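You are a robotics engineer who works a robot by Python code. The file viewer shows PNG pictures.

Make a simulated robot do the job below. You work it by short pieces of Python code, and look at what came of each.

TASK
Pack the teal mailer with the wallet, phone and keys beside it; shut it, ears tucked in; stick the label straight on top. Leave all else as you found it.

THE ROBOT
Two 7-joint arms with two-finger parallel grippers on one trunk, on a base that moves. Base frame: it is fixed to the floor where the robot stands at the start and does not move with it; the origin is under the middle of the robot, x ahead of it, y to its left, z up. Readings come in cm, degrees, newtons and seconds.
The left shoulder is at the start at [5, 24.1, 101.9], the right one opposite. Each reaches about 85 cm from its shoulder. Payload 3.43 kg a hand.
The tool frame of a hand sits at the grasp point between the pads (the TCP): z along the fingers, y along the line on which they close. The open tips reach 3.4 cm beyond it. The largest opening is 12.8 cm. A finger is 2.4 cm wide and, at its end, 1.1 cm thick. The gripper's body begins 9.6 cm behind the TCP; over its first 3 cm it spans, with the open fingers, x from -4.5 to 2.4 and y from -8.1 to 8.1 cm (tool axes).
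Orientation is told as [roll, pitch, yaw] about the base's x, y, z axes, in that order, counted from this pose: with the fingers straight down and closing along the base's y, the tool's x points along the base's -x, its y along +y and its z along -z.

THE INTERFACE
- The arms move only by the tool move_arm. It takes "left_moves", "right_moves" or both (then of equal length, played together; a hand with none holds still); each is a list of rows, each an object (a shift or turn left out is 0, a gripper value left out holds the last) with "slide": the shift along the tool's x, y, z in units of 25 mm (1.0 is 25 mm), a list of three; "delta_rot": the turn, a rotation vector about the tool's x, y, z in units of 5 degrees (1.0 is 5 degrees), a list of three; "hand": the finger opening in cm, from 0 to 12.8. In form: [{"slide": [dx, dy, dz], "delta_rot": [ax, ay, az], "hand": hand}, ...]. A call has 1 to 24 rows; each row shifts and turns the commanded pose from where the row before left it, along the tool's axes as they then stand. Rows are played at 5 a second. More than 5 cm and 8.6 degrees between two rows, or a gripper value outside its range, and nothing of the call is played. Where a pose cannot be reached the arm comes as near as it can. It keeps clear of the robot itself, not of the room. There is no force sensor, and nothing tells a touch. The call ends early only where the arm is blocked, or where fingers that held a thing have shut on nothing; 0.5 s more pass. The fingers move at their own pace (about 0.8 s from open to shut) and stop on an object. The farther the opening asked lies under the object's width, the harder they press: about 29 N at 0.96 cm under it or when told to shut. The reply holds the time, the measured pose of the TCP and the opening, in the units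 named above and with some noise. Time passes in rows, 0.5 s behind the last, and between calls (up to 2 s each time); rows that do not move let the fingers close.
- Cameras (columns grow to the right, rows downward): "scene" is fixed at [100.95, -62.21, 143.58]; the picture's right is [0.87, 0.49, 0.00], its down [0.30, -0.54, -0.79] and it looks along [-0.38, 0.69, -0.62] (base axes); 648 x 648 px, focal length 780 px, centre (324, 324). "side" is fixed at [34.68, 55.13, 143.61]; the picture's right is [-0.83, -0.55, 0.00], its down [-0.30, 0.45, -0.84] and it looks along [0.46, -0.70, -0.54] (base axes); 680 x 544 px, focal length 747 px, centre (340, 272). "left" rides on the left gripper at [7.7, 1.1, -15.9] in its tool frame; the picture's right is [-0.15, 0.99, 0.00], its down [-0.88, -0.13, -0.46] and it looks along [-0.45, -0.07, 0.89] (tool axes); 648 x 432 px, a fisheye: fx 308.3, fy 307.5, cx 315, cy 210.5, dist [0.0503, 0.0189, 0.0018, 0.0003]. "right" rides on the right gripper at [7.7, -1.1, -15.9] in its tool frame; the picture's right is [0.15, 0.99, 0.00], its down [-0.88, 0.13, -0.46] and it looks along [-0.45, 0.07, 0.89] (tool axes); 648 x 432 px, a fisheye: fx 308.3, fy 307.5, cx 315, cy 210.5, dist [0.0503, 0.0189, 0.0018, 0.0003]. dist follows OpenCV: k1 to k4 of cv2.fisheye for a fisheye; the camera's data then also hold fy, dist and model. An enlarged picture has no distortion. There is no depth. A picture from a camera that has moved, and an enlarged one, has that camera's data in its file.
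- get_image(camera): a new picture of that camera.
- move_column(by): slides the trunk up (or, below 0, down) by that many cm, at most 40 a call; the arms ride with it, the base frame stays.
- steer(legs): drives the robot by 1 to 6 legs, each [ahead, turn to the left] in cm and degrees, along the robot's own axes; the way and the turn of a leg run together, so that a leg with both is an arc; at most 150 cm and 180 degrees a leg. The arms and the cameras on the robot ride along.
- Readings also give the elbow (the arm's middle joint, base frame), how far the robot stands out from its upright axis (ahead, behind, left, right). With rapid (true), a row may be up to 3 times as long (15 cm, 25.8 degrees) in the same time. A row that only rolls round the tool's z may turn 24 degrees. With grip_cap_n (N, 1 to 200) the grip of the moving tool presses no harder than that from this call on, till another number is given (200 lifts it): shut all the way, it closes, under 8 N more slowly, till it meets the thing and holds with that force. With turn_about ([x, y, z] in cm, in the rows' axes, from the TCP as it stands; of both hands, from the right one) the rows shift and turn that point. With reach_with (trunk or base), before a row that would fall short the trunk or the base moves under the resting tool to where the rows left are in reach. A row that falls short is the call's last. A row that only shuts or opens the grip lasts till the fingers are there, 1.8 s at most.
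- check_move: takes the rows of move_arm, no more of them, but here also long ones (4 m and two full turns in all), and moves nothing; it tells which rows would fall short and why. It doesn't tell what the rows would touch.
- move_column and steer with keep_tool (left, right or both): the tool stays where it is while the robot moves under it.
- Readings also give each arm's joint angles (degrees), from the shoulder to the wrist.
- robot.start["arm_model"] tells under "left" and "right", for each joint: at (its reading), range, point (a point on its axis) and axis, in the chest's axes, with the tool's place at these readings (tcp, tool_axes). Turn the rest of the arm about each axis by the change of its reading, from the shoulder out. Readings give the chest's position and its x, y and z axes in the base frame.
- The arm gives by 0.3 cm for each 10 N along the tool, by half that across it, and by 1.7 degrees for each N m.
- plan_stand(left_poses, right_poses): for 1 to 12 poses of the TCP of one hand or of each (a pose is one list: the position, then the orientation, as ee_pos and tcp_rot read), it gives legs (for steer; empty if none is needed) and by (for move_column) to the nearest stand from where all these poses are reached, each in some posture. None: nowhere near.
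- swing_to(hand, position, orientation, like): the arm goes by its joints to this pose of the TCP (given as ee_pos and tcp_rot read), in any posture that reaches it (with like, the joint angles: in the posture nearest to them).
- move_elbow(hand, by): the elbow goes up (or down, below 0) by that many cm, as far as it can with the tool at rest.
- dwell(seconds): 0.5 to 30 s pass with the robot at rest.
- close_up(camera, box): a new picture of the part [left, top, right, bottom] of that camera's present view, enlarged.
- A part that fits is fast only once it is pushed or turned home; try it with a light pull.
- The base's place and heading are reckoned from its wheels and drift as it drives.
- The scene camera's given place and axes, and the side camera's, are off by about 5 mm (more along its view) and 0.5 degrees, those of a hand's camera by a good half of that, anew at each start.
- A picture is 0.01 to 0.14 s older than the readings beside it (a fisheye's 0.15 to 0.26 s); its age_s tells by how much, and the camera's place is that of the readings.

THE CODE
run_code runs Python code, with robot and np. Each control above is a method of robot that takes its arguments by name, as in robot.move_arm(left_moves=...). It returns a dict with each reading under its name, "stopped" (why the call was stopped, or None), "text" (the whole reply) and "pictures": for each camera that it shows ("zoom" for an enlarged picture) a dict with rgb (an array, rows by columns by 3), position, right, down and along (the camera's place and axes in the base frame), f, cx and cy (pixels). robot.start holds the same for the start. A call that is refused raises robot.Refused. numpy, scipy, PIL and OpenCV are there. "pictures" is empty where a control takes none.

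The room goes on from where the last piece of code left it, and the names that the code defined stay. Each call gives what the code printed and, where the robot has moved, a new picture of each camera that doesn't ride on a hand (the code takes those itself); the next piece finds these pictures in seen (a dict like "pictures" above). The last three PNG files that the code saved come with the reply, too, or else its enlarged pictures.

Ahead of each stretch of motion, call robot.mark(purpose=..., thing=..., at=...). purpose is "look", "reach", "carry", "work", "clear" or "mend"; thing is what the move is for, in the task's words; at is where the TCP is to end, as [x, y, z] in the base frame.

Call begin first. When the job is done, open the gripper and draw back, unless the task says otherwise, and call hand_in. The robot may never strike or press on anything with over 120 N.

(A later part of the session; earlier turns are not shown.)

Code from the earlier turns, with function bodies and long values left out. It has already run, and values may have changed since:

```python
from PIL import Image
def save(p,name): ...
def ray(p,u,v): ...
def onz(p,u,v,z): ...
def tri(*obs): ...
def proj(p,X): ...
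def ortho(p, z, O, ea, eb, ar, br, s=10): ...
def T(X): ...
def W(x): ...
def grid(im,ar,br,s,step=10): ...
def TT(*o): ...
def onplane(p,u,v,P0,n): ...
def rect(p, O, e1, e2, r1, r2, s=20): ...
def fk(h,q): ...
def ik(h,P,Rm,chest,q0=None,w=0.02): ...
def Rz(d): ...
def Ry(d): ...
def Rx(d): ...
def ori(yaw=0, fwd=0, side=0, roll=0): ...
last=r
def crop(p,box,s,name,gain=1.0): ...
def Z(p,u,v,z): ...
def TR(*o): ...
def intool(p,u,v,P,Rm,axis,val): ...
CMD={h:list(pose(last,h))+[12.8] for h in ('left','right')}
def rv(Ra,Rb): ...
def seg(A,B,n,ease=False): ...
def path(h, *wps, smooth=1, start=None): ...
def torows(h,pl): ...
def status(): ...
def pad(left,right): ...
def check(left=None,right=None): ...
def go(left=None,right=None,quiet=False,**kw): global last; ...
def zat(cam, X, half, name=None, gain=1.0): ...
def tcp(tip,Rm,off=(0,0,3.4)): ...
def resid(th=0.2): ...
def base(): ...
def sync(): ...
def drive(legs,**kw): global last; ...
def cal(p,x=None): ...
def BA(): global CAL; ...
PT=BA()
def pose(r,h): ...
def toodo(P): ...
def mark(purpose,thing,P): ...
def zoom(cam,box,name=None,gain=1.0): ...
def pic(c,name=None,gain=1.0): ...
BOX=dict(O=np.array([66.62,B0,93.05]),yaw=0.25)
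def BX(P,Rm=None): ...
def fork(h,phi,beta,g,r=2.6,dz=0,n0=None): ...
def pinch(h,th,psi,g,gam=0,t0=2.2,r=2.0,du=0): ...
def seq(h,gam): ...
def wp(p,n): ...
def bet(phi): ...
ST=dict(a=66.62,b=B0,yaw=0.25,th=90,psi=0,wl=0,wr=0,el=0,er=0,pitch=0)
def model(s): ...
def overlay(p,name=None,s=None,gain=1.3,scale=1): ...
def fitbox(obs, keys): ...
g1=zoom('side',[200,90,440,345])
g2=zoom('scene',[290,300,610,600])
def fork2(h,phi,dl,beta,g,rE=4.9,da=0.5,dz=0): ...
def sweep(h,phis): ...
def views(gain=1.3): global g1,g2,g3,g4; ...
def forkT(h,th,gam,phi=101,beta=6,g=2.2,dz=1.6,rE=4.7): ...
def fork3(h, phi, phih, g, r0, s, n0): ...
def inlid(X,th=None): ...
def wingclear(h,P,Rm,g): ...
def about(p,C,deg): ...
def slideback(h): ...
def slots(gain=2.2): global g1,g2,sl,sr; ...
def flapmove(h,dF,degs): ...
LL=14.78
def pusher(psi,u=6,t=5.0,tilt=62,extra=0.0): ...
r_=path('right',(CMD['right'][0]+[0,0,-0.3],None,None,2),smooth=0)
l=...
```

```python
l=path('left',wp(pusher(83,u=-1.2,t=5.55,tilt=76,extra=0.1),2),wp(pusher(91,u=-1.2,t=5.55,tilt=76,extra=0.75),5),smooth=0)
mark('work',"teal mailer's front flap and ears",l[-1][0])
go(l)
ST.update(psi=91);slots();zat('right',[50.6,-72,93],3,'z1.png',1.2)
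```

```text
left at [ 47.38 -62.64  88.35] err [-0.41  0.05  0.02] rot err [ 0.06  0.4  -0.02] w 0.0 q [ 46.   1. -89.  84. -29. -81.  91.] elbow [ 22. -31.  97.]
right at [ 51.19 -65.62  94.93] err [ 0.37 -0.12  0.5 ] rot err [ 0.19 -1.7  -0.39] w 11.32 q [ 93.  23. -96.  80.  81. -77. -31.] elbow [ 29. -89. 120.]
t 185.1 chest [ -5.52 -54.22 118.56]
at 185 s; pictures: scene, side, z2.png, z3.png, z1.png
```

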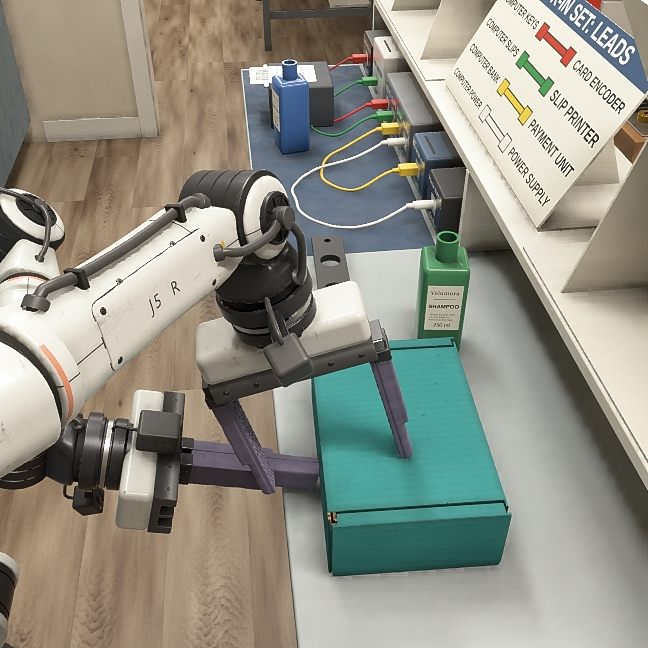

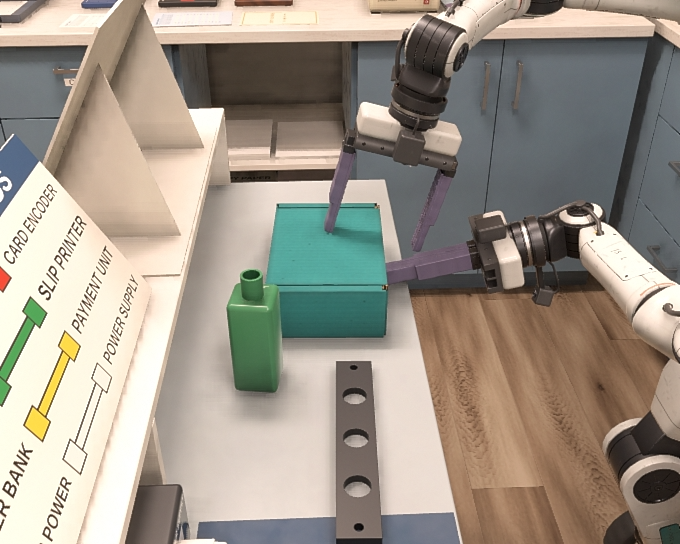

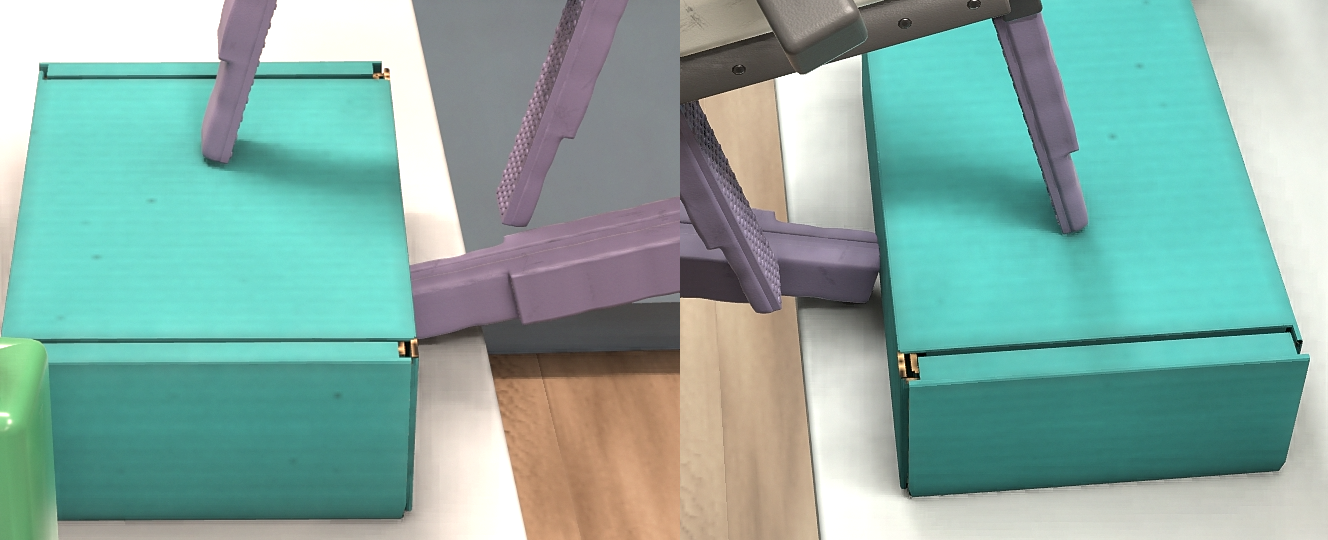

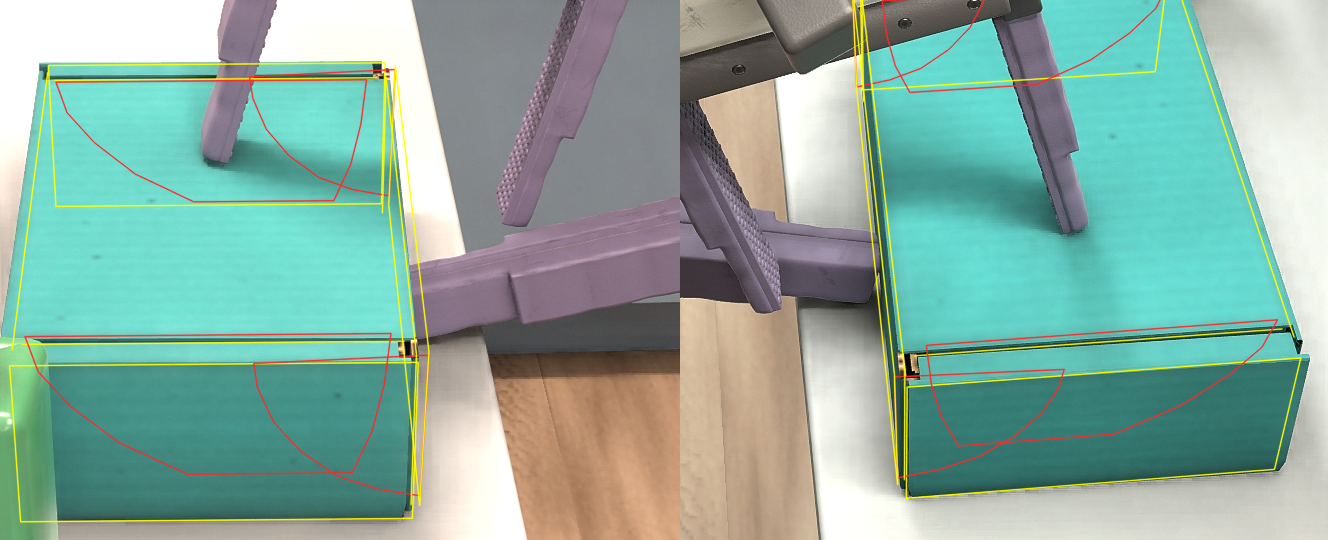

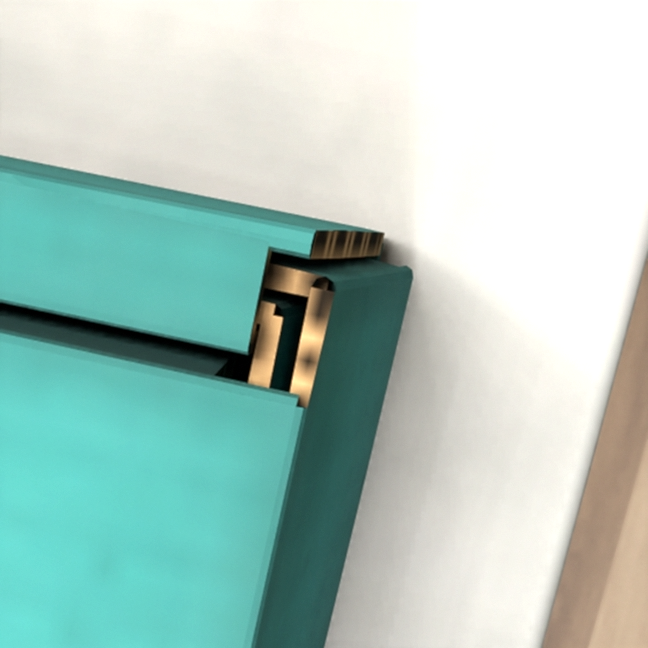

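```python
YL=22
Rlab=ori(YL,90,0,90);tipL=np.array([49.75,24.0,92.85]);Plab=tcp(tipL,Rlab)
Ra_=ori(0,72,0,10);Rb_=ori(8,66,0,40);Rc_=ori(18,82,0,78)
l=path('left',(tcp([45.5,-61,90],Ra_),Ra_,None,3),(tcp([47,-33,97],Rb_),Rb_,None,7),(tcp([43,6,95],Rc_),Rc_,3.0,9),(Plab-4.5*Rlab[:,2],Rlab,None,5),smooth=2)
Rpr=ori(25,25,0,-65)
r_=path('right',(None,None,None,1),(CMD['right'][0]+[0,0,5],None,None,3),(tcp([60,-71,101],Rpr),Rpr,0,6),smooth=1)
check(l,r_)
def labelpose(tilt,dz=0,da=0):
    # carries the label (as it lay on the stand) to the lid's middle, far edge on the lid
    far0=np.array([60.05,24.03,92.85]);Q=Rz(BOX['yaw'])@Ry(tilt);far1=BX([-LL/2+5.8+da,0,0.17+dz])
    return [far1+Q@(Plab-far0),Q@Rlab,0]
s=[l[i] for i in (2,5,9,13,18,23)]+[[Plab,Rlab,3],[Plab+[-4,0,3],Rlab,3],[Plab+[-10,-12,10],Rlab,3],[Plab+[-4,-45,11],Rlab,3],[Plab+[0,-70,10],Rlab,3],labelpose(10,3),labelpose(10)]
print(robot.check_move(left_moves=torows('left',s))['text'])
```

```text
left 24 rows; max step 4.3 4.41
right 24 rows; max step 1.83 2.32
every row is in reach
left hand would fall short: row 12, 13 (row 12: the arm would meet the robot's body; short by 1.0 cm and 1.0 degrees; the last pose is in reach with the trunk moved by -5.0 cm; with reach_with the robot looks for a place from which the rows are in reach)
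at 185 s; pictures: scene, side
```

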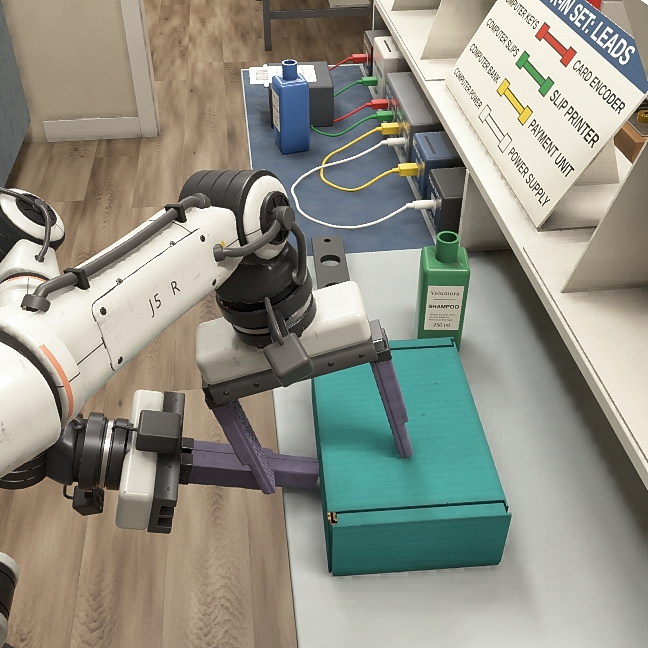

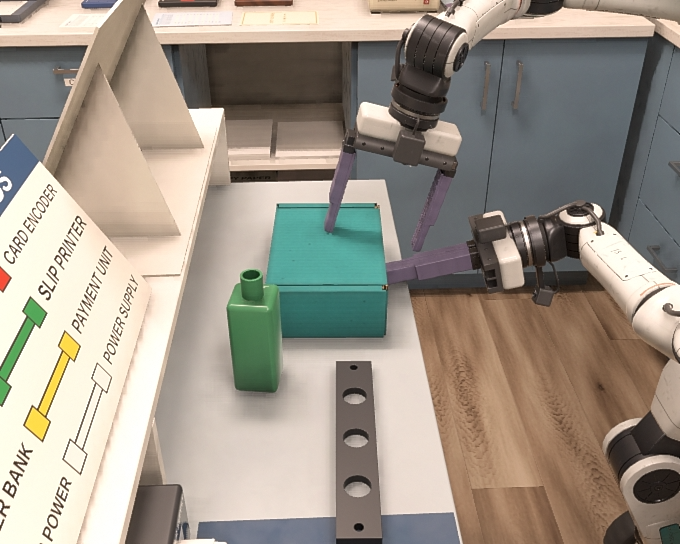

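```python
for YL,bb in ((18,24),(15,24),(12,24),(8,24),(15,25.5),(12,22.5)):
    Rlab=ori(YL,90,0,90);tipL=np.array([49.8,bb,92.85]);Plab=tcp(tipL,Rlab);Rc_=ori(YL,82,0,78)
    l=path('left',(tcp([45.5,-61,90],Ra_),Ra_,None,3),(tcp([47,-33,97],Rb_),Rb_,None,7),(tcp([43,6,95],Rc_),Rc_,3.0,9),(Plab-4.5*Rlab[:,2],Rlab,None,5),smooth=2)
    s=[l[i] for i in (2,5,9,13,18,23)]+[[Plab,Rlab,3],[Plab+[-4,0,3],Rlab,3],[Plab+[-10,-12,10],Rlab,3],[Plab+[-4,-45,11],Rlab,3],[Plab+[0,-70,10],Rlab,3],labelpose(10,3),labelpose(10)]
    print(YL,bb,robot.check_move(left_moves=torows('left',s))['text'])
```

```text
18 24 every row is in reach
15 24 every row is in reach
12 24 left hand would fall short: row 7 (row 7: the arm is stretched; short by 0.8 cm and 0.0 degrees; another posture of the arm reaches the last pose; with reach_with the robot looks for a place from which the rows are in reach)
8 24 left hand would fall short: row 7 (row 7: the arm is stretched; short by 4.0 cm and 0.0 degrees; another posture of the arm reaches the last pose; with reach_with the robot looks for a place from which the rows are in reach)
15 25.5 left hand would fall short: row 7 (row 7: the arm is stretched; short by 1.1 cm and 0.0 degrees; another posture of the arm reaches the last pose; with reach_with the robot looks for a place from which the rows are in reach)
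12 22.5 every row is in reach
at 185 s; pictures: scene, side
```

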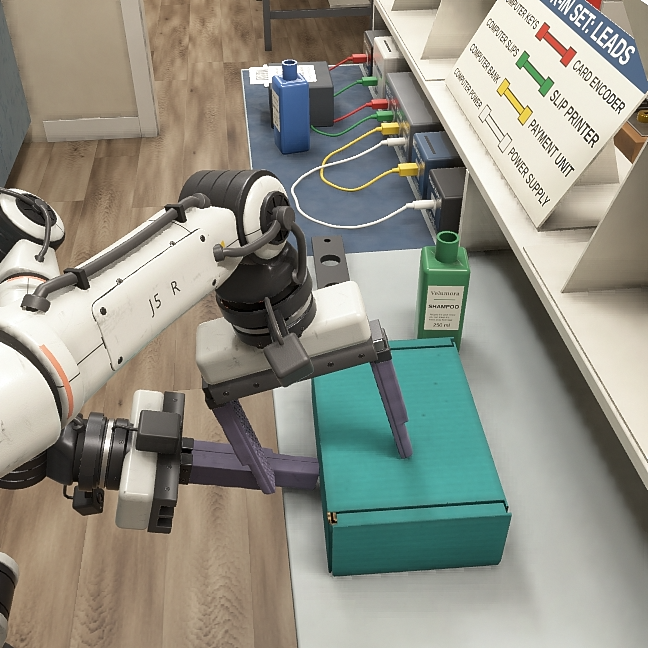

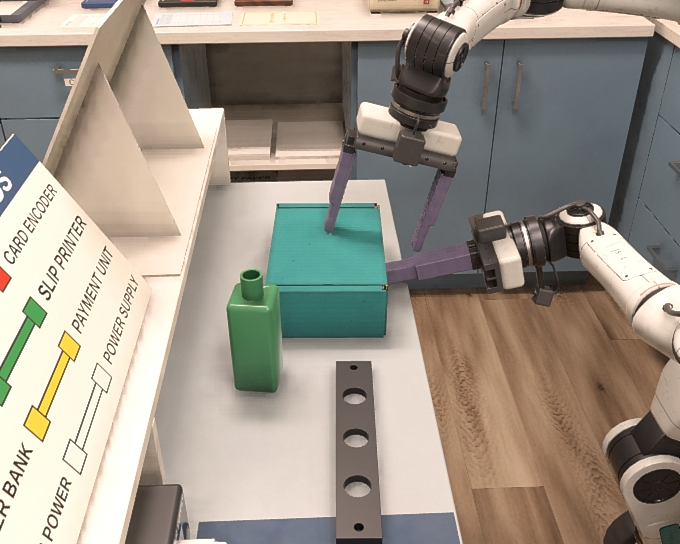

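```python
YL=17;Rlab=ori(YL,90,0,90);tipL=np.array([49.8,23.5,92.85]);Plab=tcp(tipL,Rlab);Rc_=ori(YL,82,0,78)
l=path('left',(tcp([45.5,-61,90],Ra_),Ra_,None,3),(tcp([47,-33,97],Rb_),Rb_,None,7),(tcp([43,6,95],Rc_),Rc_,3.0,9),(Plab-4*Rlab[:,2],Rlab,None,5),smooth=2)
mark('reach','label',Plab)
go(l,r_)
slots();m1=zat('left',[50,24,92.85],8,'z1.png',1.2);m2=zat('scene',[51,24,92.85],10,'z3.png')
```

```text
left at [42.9  21.41 92.48] err [ 0.18  0.08 -0.37] rot err [-0.09  0.29 -0.38] w 2.99 q [  50.   76. -102.   47.  -91.  -47.  115.] elbow [  6.  -0. 112.]
right at [ 58.81 -71.55 104.05] err [ 0.11  0.05 -0.03] rot err [-0.09 -0.09 -0.09] w 0.03 q [ 97.  30. -89.  69.  88. -72. -50.] elbow [ 27. -92. 122.]
t 190.3 chest [ -5.42 -54.25 118.65]
Traceback (most recent call last):
  File "code72", line 9, in slots
    M=model(ST);sl=zat('left',M['earl'][1]+[0,0,1.2],3.2);sr=zat('right',M['earr'][1]+[0,0,1.2],3.2)
                   ~~~^^^^^^^^^^^^^^^^^^^^^^^^^^^^^^^^^^^
  File "code17", line 78, in zat
    return zoom(cam,[max(0,u-s),max(0,v-s),min(Wd,u+s),min(H,v+s)],name,gain)
  File "code51", line 52, in zoom
    p=_zoom(cam,box,name,gain)
  File "code16", line 7, in zoom
    p=robot.close_up(camera=cam,box=[int(round(v)) for v in box])['pictures']['zoom'];p['cam']=cam
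      ~~~~~~~~~~~~~~^^^^^^^^^^^^^^^^^^^^^^^^^^^^^^^^^^^^^^^^^^^^^
Refused: 522 is not a number from 0 to 432
at 190 s; pictures: scene, side
```

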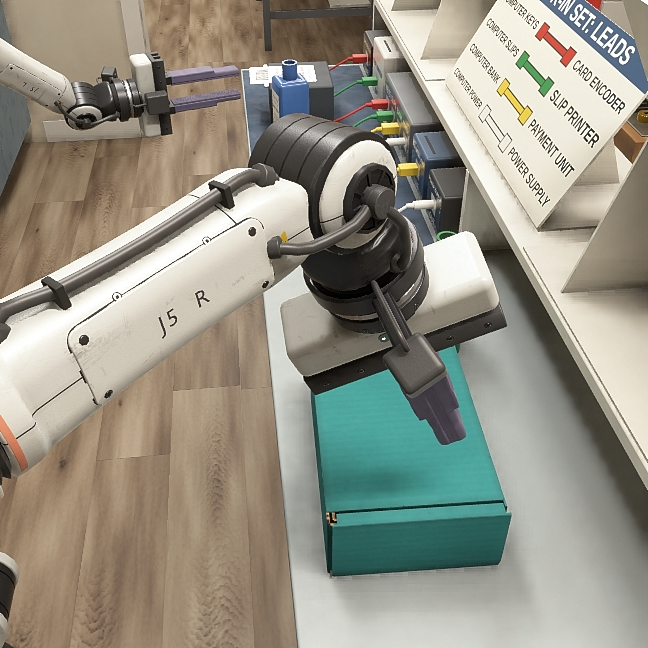

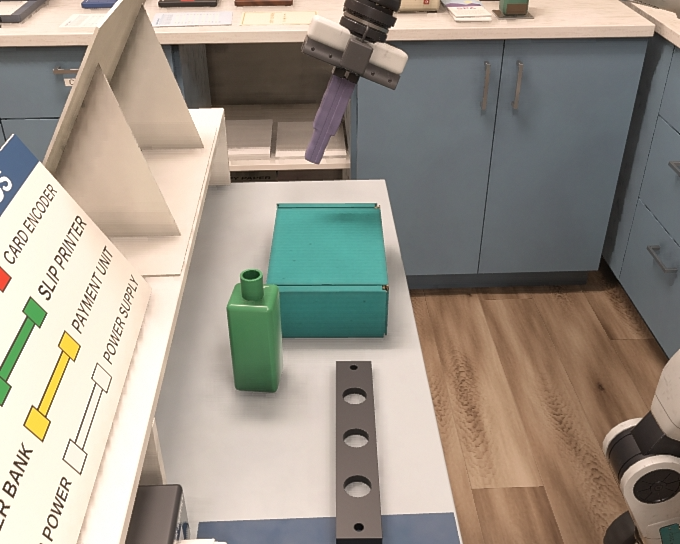

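```python
def boxviews(name='z2.png'):
    global g1,g2
    g1=zoom('side',[240,185,440,345]);g2=zoom('scene',[270,320,550,600])
    Image.fromarray(np.clip(1.15*np.hstack([g1['rgb'][:540],g2['rgb'][54:594]]),0,255).astype(np.uint8)).save(name)
m1=zat('left',[50,24,92.85],7,'z1.png',1.2);boxviews();m2=zat('scene',[50,24,92.85],10,'z3.png')
print([proj(cal(m1),W(PT[n])) for n in ('lab1','lab2','lab3','lab4')])
```

```text
[array([345.89, 517.04]), array([294.81, 155.14]), array([318.45, 208.85]), array([351.29, 451.16])]
at 190 s; pictures: z1.png, z2.png, z3.png
```

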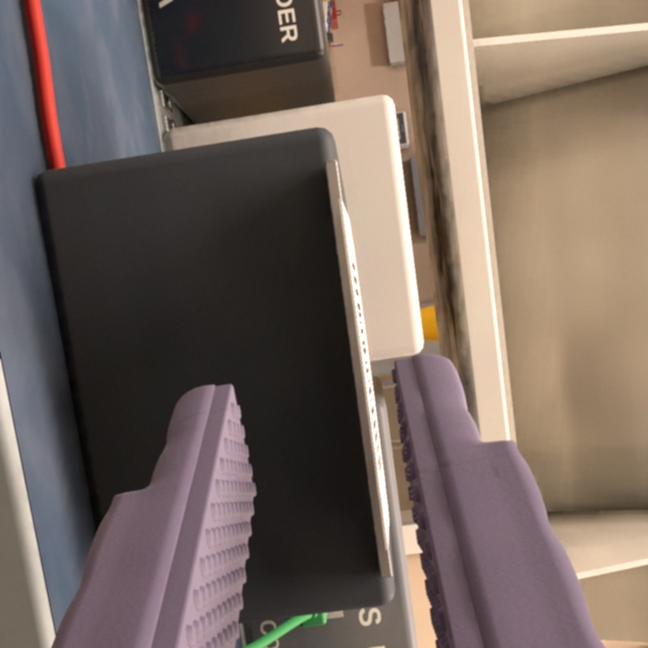

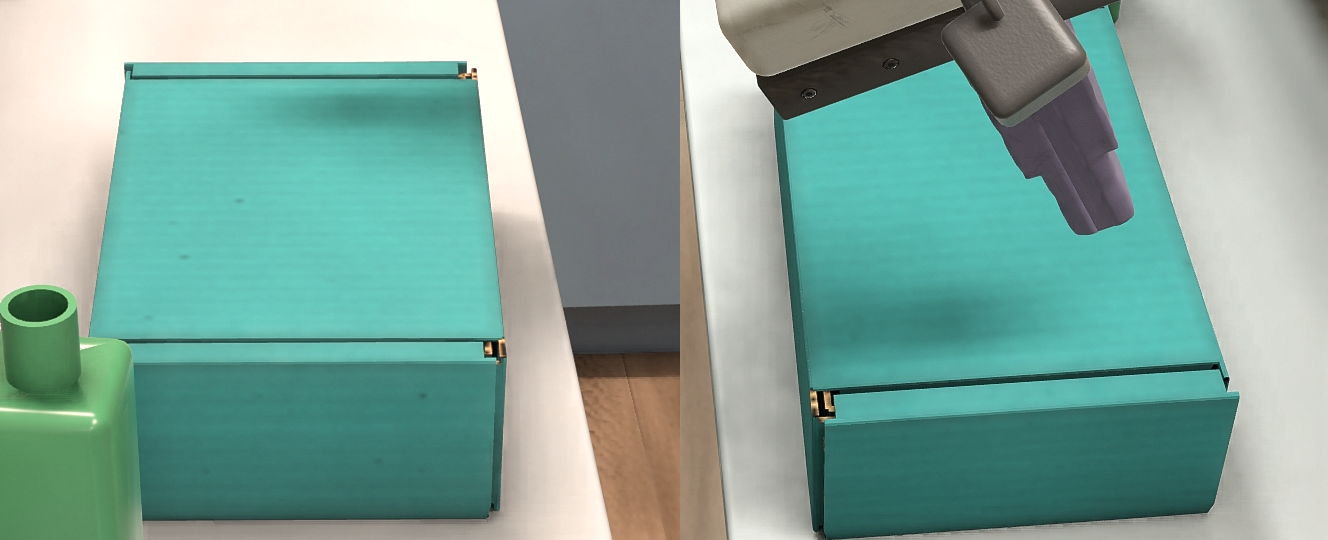

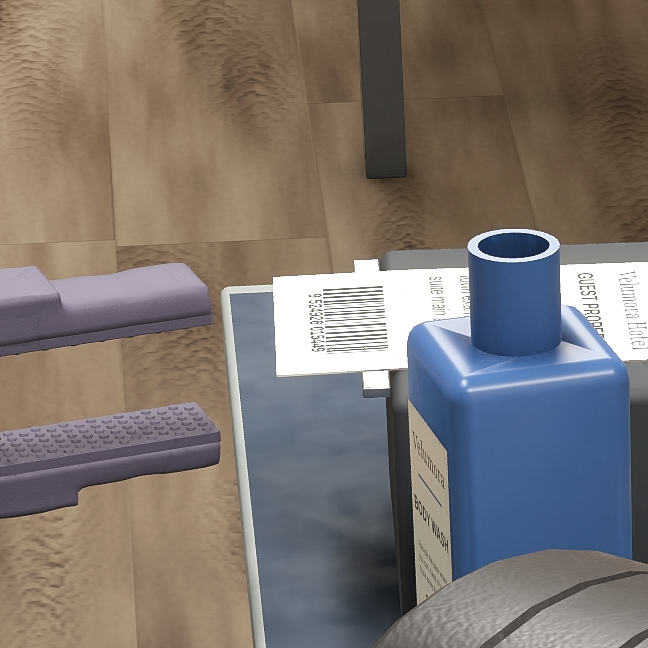

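```python
Lm=pic('left');qa=cal(Lm)
def to_raw(p,u,v): o,d=ray(cal(p),u,v);return proj(qa,o+d*30)
u,v=to_raw(m1,338,215);m3=zoom('left',[u-36,v-36,u+36,v+36],'z1.png')
u,v=to_raw(m1,385,530);m4=zoom('left',[u-36,v-36,u+36,v+36],'z2.png')
P,Rm=pose(last,'left')
for y in (2.6,1.5,-1.5,-2.6): print(y,[proj(cal(m2),W(P+Rm@[x,y,3.4])) for x in (-1.2,1.2)],(P+Rm@[0,y,3.4]))
print('disp bottom-left',onplane(cal(m1),36,175,[51.4,0,0],np.array([1.,0,0])),'top-left',onplane(cal(m1),330,127,[51.4,0,0],np.array([1.,0,0])),'top-right',onplane(cal(m1),394,600,[51.4,0,0],np.array([1.,0,0])))
print('cam',T(qa['position']),'scene: bar',Z(m2,363,371,92.85),Z(m2,364,388,92.85),Z(m2,354,260,92.85),'label',Z(m2,276,376,92.85),Z(m2,273,277,92.85))
```

```text
2.6 [array([204.23, 290.16]), array([177.98, 261.89])] [46.18 22.39 95.06]
1.5 [array([206.77, 327.87]), array([180.62, 299.27])] [46.17 22.39 93.96]
-1.5 [array([213.56, 428.78]), array([187.68, 399.31])] [46.15 22.38 90.96]
-2.6 [array([216.01, 465.09]), array([190.23, 435.32])] [46.15 22.38 89.86]
disp bottom-left [51.4  28.86 86.45] top-left [51.4  28.89 93.62] top-right [51.4  17.24 93.65]
cam [25.62 24.49 93.86] scene: bar [50.89 20.3  92.85] [50.84 19.04 92.85] [51.12 29.05 92.85] label [48.38 20.23 92.85] [48.62 27.96 92.85]
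at 190 s; pictures: z1.png, z2.png
```

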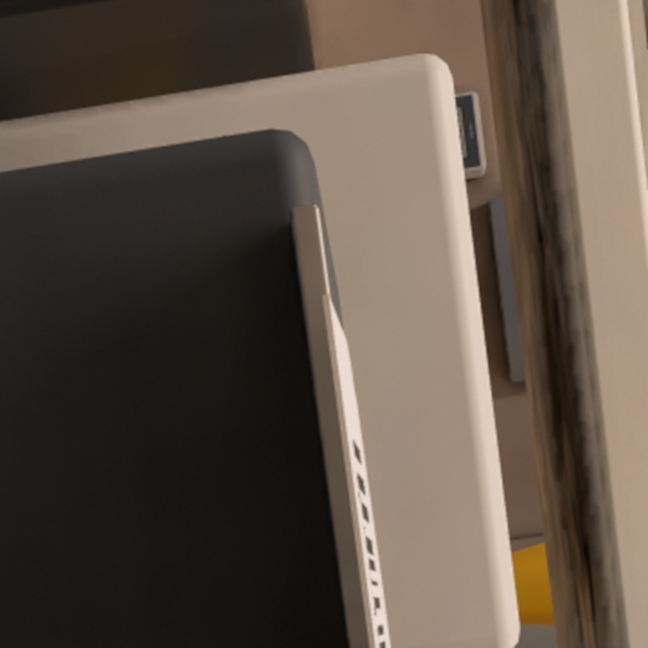

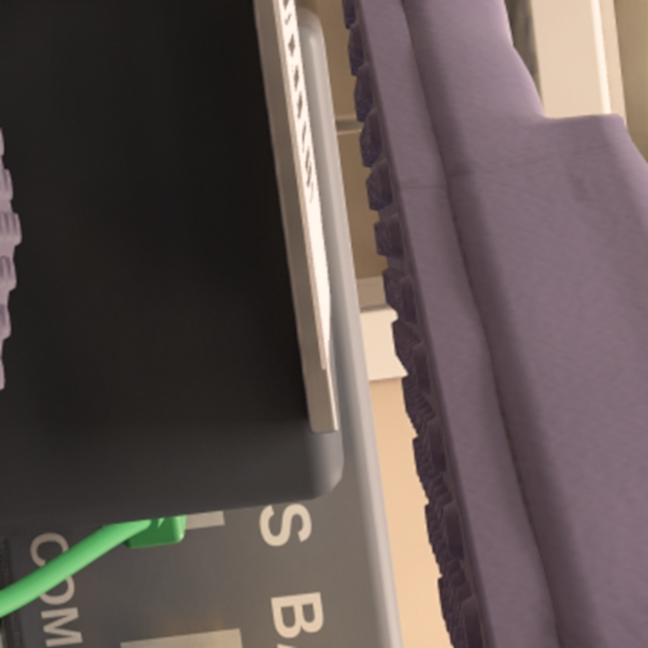

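```python
n=np.array([1.,0,0])
cL=onplane(cal(m3),325,295,[48.35,0,0],n);cR=onplane(cal(m4),323,367,[48.15,0,0],n);print(cL,cR)
print('tri',TR((m3,325,295),(m2,273,277)),TR((m4,323,367),(m2,276,376)))
print('fingers in tool frame',intool(m1,395,361,P,Rm,2,3.4),intool(m1,233,385,P,Rm,2,3.4),intool(m1,257,492,P,Rm,2,3.4))
```

```text
[48.35 26.92 93.65] [48.15 19.34 93.65]
tri (array([48.6 , 26.88, 93.46]), [0.2, 0.2]) (array([48.38, 19.21, 93.46]), [0.19, 0.19])
fingers in tool frame [1.18 1.85 3.4 ] [ 1.16 -1.31  3.4 ] [-1.19 -1.25  3.4 ]
at 190 s; pictures: none, as the robot has not moved
```

```python
tipL=np.array([49.7,22.9,93.66]);Plab=tcp(tipL,Rlab)
l=path('left',(Plab-2.6*Rlab[:,2],None,2.0,2),(Plab,None,None,4),smooth=1);check(l)
mark('reach','label',Plab);go(l)
m1=zat('left',[49.5,23,93.5],6,'z1.png',1.1);m2=zat('scene',[50,23,93.5],7,'z2.png')
```

```text
left 6 rows; max step 0.75 0.0
every row is in reach
left at [46.39 21.85 93.58] err [-0.05 -0.06 -0.08] rot err [-0.28  0.23  0.11] w 2.0 q [  53.   70. -101.   38.  -95.  -43.  119.] elbow [  9.  -2. 111.]
right at [ 58.82 -71.54 104.06] err [ 0.13  0.07 -0.02] rot err [-0.09 -0.09 -0.09] w 0.03 q [ 97.  30. -89.  68.  88. -72. -50.] elbow [ 27. -92. 122.]
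t 191.9 chest [ -5.4  -54.24 118.65]
at 192 s; pictures: scene, side, z1.png, z2.png
```

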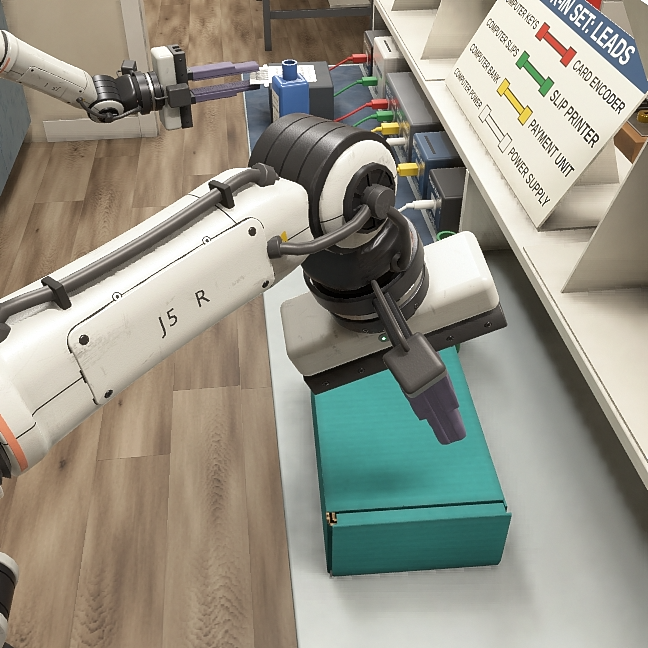

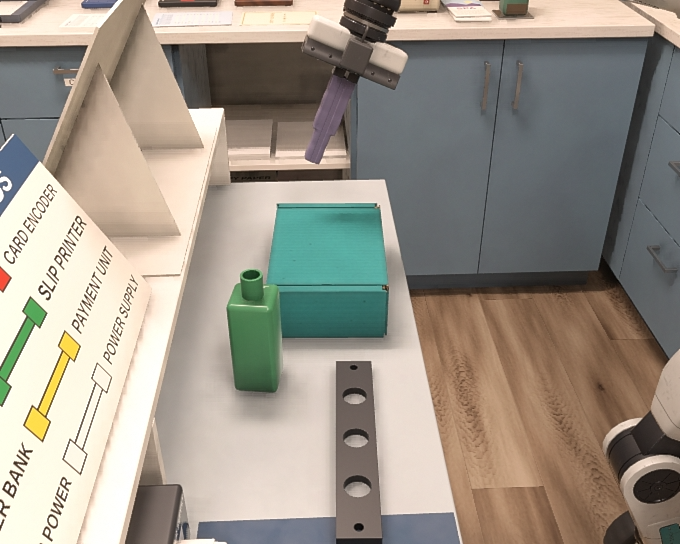

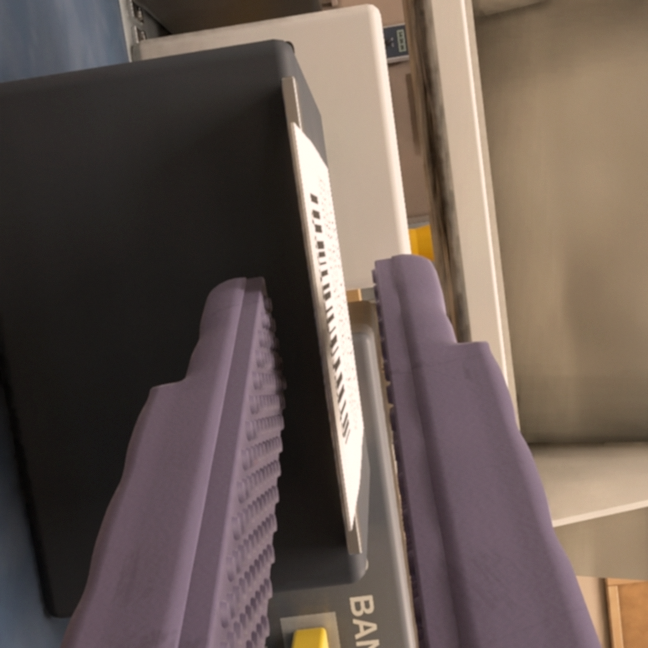

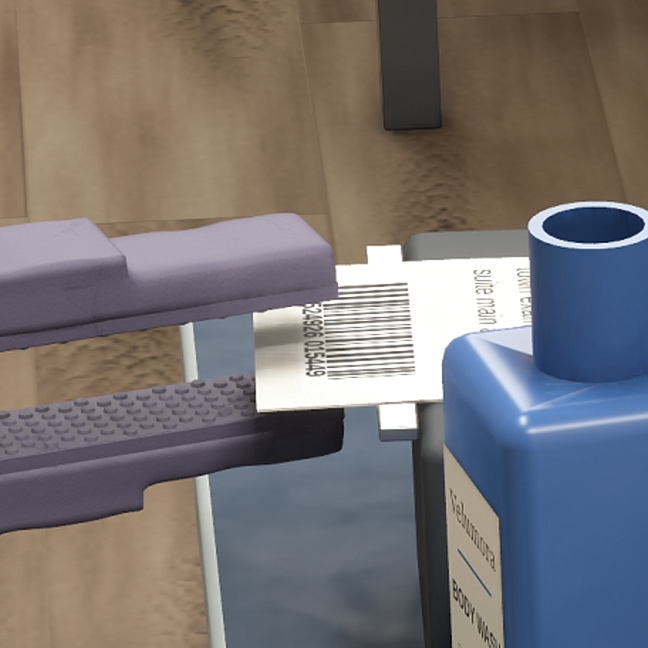

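```python
go(path('left',(Plab+[0,0,-0.05],None,0,4),smooth=0),grip_cap_n=20)
mark('carry','label',Plab+[-3,0,2])
go(path('left',(Plab+[-0.6,0,0.3],None,None,2),(Plab+[-3,0,2],None,None,4),smooth=1))
m1=zat('left',[49.5,23,95],8,'z1.png',1.1);m2=zat('scene',[51,23,94.5],10,'z2.png')
```

```text
left at [46.39 21.85 93.57] err [-0.05 -0.06 -0.04] rot err [-0.06  0.19  0.12] w 0.08 q [  53.   70. -101.   38.  -95.  -43.  119.] elbow [  9.  -2. 111.]
right at [ 58.83 -71.55 104.06] err [ 0.13  0.06 -0.02] rot err [-0.09 -0.09 -0.09] w 0.03 q [ 97.  30. -89.  68.  88. -72. -50.] elbow [ 27. -92. 122.]
t 193.5 chest [ -5.4  -54.25 118.65]
left at [43.34 22.01 95.57] err [-0.11  0.11 -0.09] rot err [-0.03  0.1   0.12] w 0.08 q [  53.   79. -100.   51.  -94.  -43.  114.] elbow [  5.  -0. 114.]
right at [ 58.83 -71.54 104.06] err [ 0.13  0.06 -0.02] rot err [-0.09 -0.09 -0.09] w 0.03 q [ 97.  30. -89.  68.  88. -72. -50.] elbow [ 27. -92. 122.]
t 195.8 chest [ -5.4  -54.24 118.65]
at 196 s; pictures: scene, side, z1.png, z2.png
```

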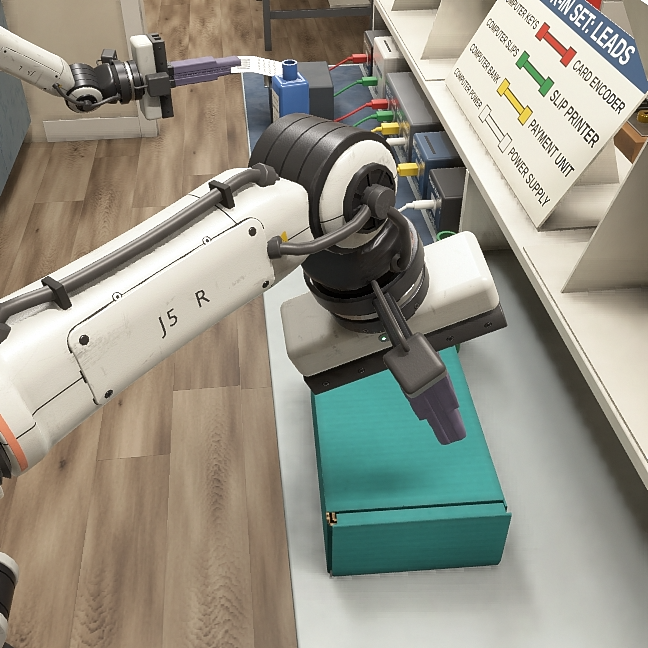

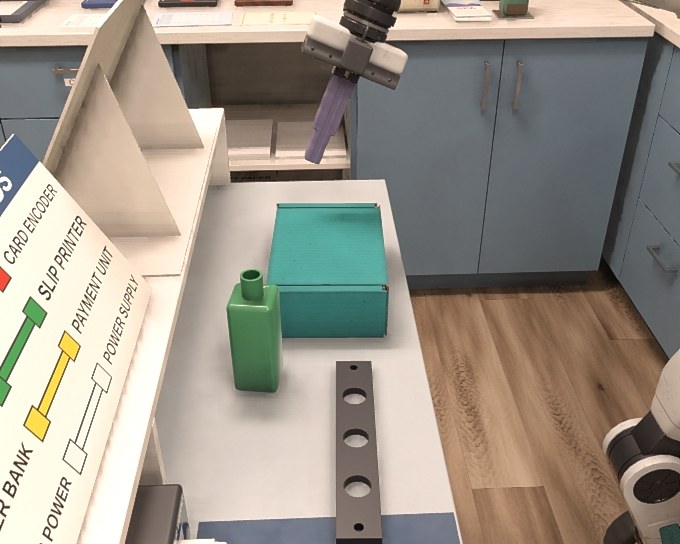

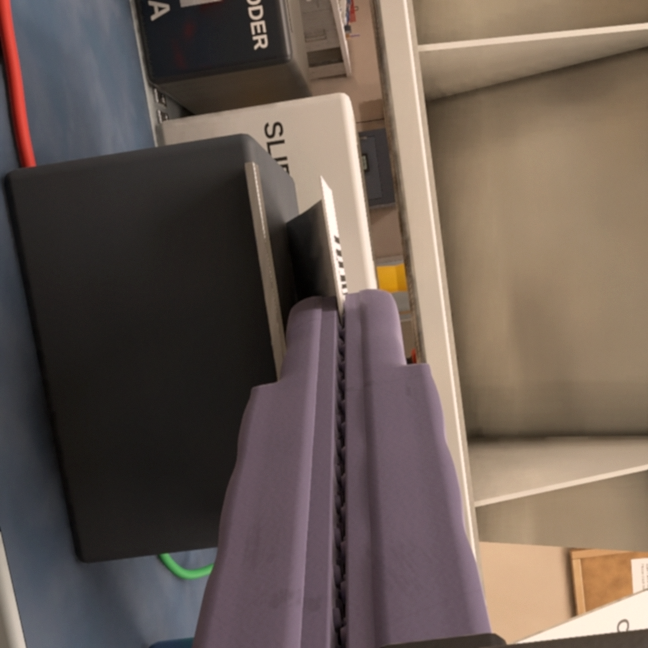

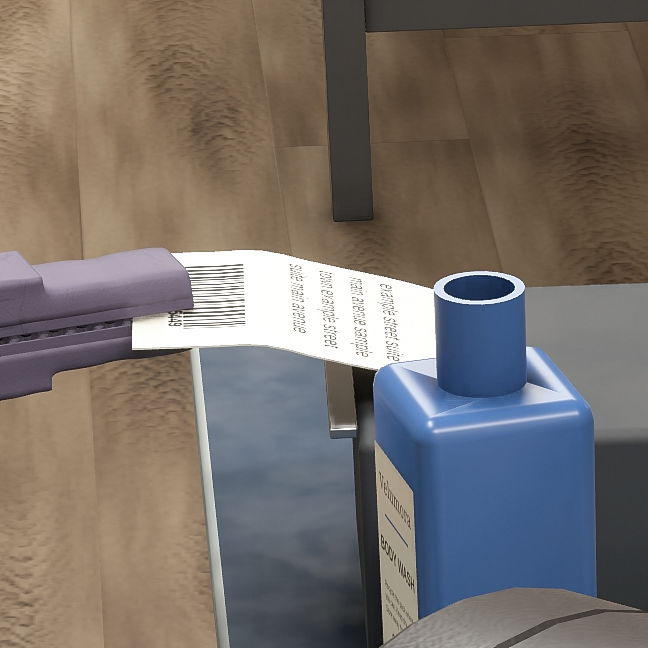

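```python
fitbox([(g1,496,361,'sidel',0),(g1,490,516,'sidel',3),(g1,125,64,'sider',1),(g1,466,62,'sider',0),(g2,145,474,'sider',0),(g2,144,593,'sider',3),(g2,559,447,'sider',1),(g2,530,566,'sider',2),(g1,499,510,'flap',1),(g2,136,585,'flap',2)],['a','b','yaw','psi'])
BOX.update(O=np.array([ST['a']-0.12,ST['b'],93.05]),yaw=ST['yaw'])
def labpose(z,tilt=0,da=0,db=0,dyaw=0,g=0):
    Q=Rz(BOX['yaw']+dyaw)@Ry(tilt);near=BX([-LL/2-5.8+da,db,z-93.05]);Rm=Q@Rlab
    return [tcp(near+Q@[1.45,-0.2,0],Rm),Rm,g]
e=labpose(99.5)
l=path('left',(Plab+[-11,-1,8],None,None,4),(Plab+[-11,-14,12],None,None,4),(Plab+[-4,-50,11],None,None,8),(e[0]+[-1,7,1.5],e[1],None,7),wp(e,4),smooth=2)
check(l)
mark('carry','label',labpose(94.8)[0]);go(l)
boxviews();m1=zat('right',[58,-62,96],11,'z1.png');m2=zat('left',[57,-62,97],9,'z3.png',1.1)
```

```text
{'a': 65.85, 'b': -62.03, 'yaw': -1.8, 'th': 0.0, 'psi': 90.36, 'wl': 88, 'wr': 88, 'el': 90, 'er': 90, 'pitch': 0} res [0.05 0.08 0.13 0.06 0.21 0.12 0.14 0.09 0.17 0.2 ]
left 27 rows; max step 4.59 0.26
every row is in reach
left at [ 50.49 -62.66  99.25] err [-0.22  0.1  -0.25] rot err [-0.12  0.07  0.22] w 0.08 q [ 58. -12. -91.  70. -31. -99.   4.] elbow [ 25. -38. 103.]
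right at [ 58.84 -71.52 104.06] err [ 0.14  0.09 -0.02] rot err [-0.09 -0.09 -0.09] w 0.03 q [ 97.  30. -89.  68.  88. -72. -50.] elbow [ 28. -92. 122.]
t 202.1 chest [ -5.39 -54.23 118.61]
at 202 s; pictures: scene, side, z2.png, z1.png, z3.png
```

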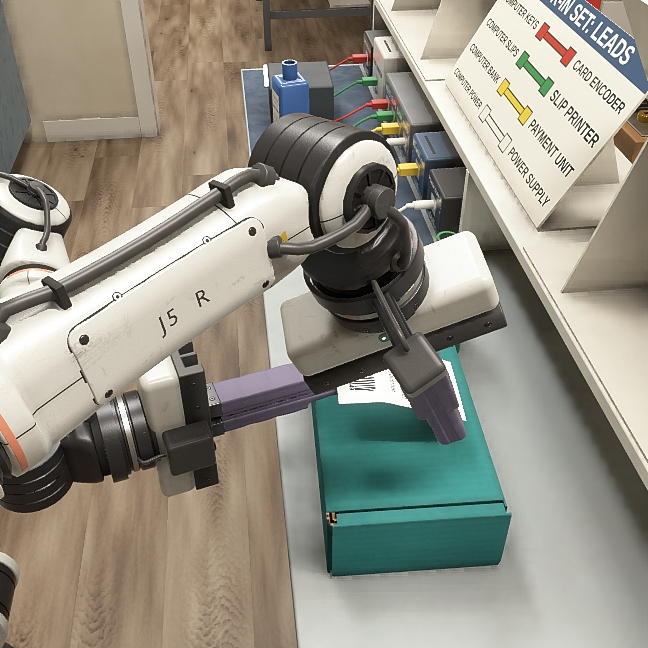

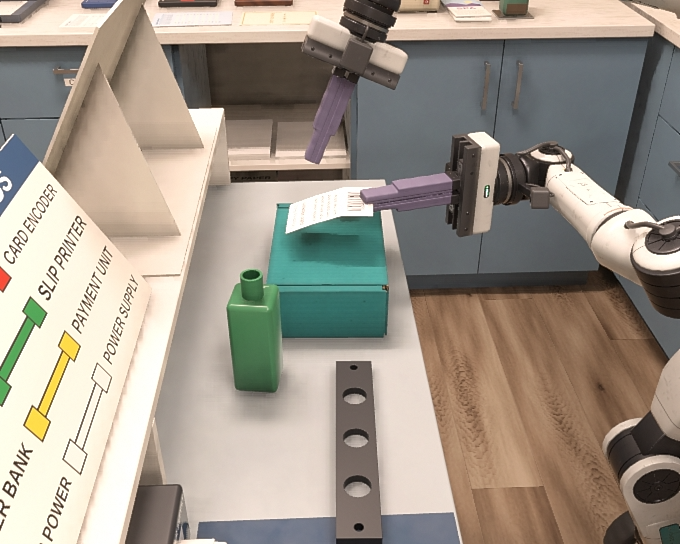

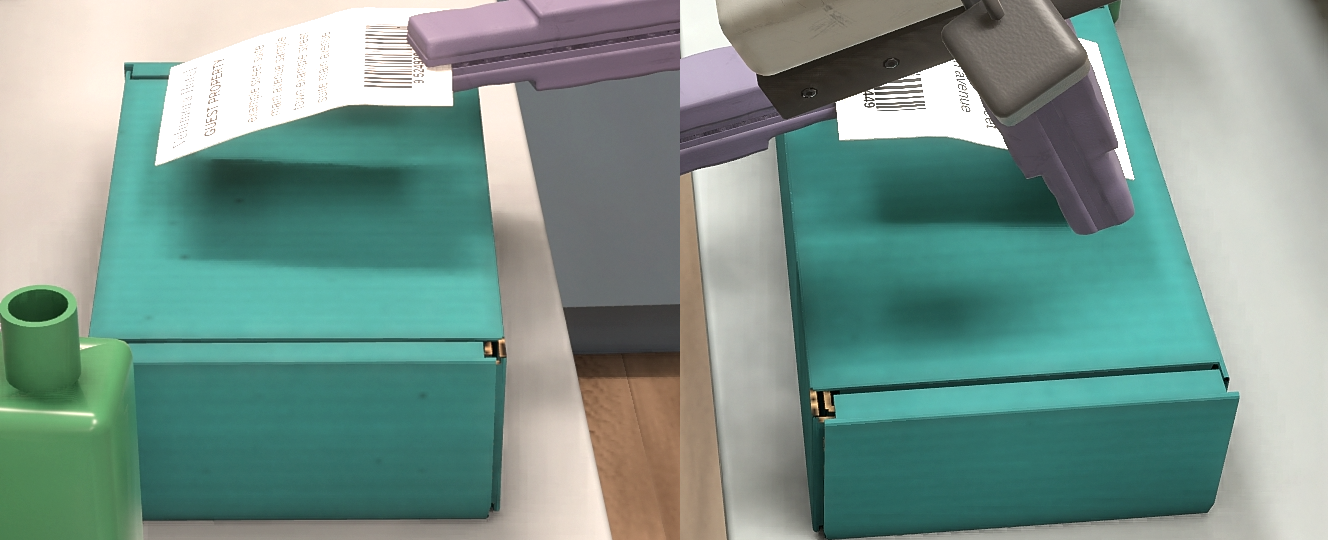

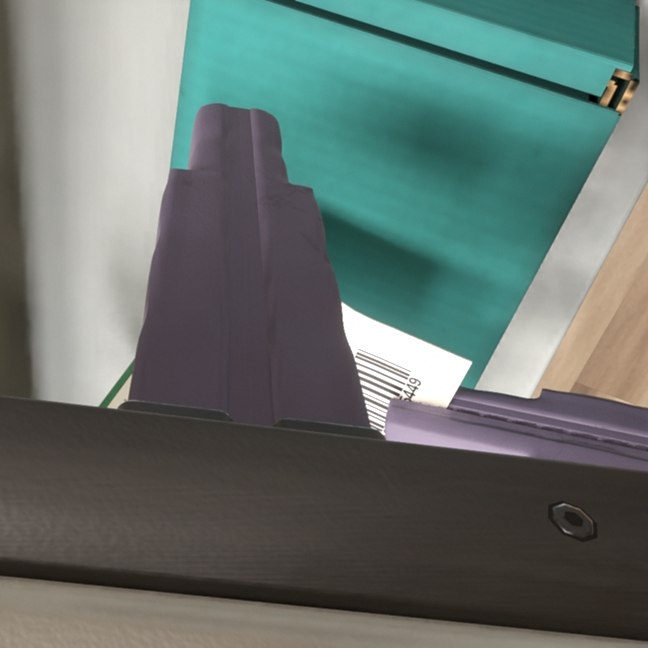

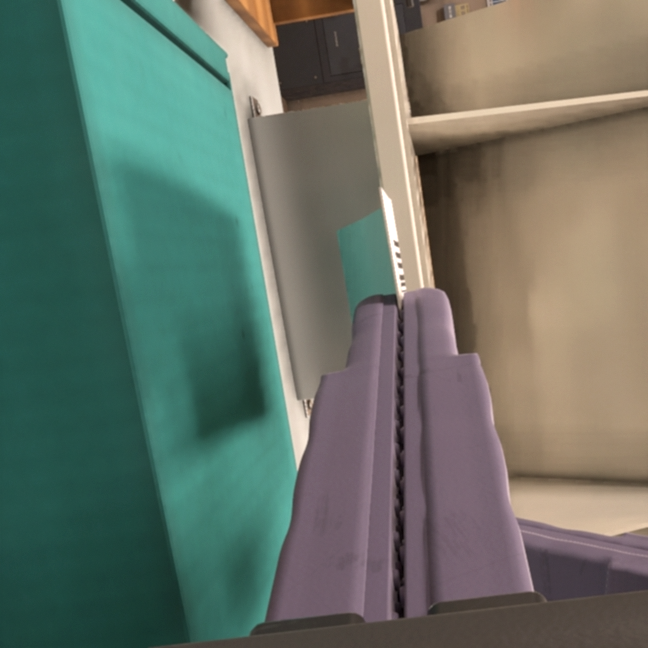

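```python
import inspect
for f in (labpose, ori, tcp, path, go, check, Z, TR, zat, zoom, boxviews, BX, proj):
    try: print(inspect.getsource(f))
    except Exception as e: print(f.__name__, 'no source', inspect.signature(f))
print(CMD)
print(ST, LL)
boxviews('z1')
```

```text
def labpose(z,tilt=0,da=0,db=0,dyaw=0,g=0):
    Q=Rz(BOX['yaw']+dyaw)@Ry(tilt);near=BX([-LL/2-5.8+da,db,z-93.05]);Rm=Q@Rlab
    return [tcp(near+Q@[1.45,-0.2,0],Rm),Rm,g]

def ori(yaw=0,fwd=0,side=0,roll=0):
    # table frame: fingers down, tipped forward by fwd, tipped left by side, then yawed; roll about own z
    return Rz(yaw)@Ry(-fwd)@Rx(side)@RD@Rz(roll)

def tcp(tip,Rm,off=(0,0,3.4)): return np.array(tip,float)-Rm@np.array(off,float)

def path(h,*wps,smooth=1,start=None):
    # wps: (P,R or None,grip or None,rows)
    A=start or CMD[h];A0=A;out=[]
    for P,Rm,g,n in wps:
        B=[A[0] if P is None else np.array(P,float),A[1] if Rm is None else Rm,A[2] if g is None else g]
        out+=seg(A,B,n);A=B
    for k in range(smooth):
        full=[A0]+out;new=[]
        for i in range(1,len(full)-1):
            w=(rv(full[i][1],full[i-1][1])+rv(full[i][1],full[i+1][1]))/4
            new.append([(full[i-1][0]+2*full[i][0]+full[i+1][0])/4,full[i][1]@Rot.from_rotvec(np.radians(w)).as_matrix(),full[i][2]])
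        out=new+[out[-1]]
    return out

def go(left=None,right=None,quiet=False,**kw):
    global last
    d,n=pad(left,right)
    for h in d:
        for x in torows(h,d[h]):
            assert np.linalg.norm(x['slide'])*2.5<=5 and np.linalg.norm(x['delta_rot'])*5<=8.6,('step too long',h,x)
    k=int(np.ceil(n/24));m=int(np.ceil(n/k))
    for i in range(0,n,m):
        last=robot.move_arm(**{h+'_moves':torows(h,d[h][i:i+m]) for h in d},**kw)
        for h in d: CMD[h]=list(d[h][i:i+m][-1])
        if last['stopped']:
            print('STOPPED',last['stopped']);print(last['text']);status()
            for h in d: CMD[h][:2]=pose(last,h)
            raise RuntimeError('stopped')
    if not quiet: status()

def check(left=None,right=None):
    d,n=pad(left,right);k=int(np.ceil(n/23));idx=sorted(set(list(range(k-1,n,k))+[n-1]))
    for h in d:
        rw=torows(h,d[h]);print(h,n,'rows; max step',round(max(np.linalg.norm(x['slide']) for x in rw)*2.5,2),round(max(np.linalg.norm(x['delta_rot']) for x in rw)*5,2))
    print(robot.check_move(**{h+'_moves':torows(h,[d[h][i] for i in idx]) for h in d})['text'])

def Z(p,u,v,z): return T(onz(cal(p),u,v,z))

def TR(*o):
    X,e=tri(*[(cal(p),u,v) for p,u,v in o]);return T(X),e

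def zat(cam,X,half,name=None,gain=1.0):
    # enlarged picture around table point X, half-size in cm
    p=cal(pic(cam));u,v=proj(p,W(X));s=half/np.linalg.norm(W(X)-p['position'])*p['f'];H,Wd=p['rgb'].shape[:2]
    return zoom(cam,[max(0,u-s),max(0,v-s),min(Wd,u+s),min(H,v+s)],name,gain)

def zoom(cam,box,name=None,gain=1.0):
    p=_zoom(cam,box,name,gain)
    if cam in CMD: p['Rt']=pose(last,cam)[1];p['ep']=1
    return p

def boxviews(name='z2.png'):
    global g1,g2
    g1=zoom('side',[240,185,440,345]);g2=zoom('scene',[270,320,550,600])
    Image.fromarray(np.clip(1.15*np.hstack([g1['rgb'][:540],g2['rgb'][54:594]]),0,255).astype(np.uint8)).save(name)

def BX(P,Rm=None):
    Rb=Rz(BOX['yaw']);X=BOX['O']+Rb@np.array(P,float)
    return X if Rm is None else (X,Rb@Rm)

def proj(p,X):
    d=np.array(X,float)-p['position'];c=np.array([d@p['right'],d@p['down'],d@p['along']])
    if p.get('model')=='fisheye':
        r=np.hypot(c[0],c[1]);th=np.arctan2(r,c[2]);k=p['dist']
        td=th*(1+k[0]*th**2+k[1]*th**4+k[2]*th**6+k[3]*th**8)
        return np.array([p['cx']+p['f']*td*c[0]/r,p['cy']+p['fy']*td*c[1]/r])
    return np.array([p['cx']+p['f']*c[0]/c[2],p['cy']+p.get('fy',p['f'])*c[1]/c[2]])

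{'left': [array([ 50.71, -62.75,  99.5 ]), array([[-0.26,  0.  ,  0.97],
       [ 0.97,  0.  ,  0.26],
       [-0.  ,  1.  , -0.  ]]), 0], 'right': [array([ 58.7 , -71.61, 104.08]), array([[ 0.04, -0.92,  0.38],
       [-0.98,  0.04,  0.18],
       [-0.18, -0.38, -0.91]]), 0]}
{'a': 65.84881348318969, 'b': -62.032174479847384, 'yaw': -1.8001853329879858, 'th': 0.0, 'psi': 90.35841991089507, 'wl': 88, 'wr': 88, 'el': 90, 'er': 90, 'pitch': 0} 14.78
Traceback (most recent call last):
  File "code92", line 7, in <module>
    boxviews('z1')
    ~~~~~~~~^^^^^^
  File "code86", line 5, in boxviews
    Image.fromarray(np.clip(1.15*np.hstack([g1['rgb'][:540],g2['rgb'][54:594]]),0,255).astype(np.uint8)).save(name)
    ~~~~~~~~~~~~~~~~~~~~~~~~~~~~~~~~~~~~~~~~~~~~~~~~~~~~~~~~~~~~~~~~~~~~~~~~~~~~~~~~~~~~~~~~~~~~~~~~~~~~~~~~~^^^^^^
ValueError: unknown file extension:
at 202 s; pictures: 433_zoom.png, 434_zoom.png
```

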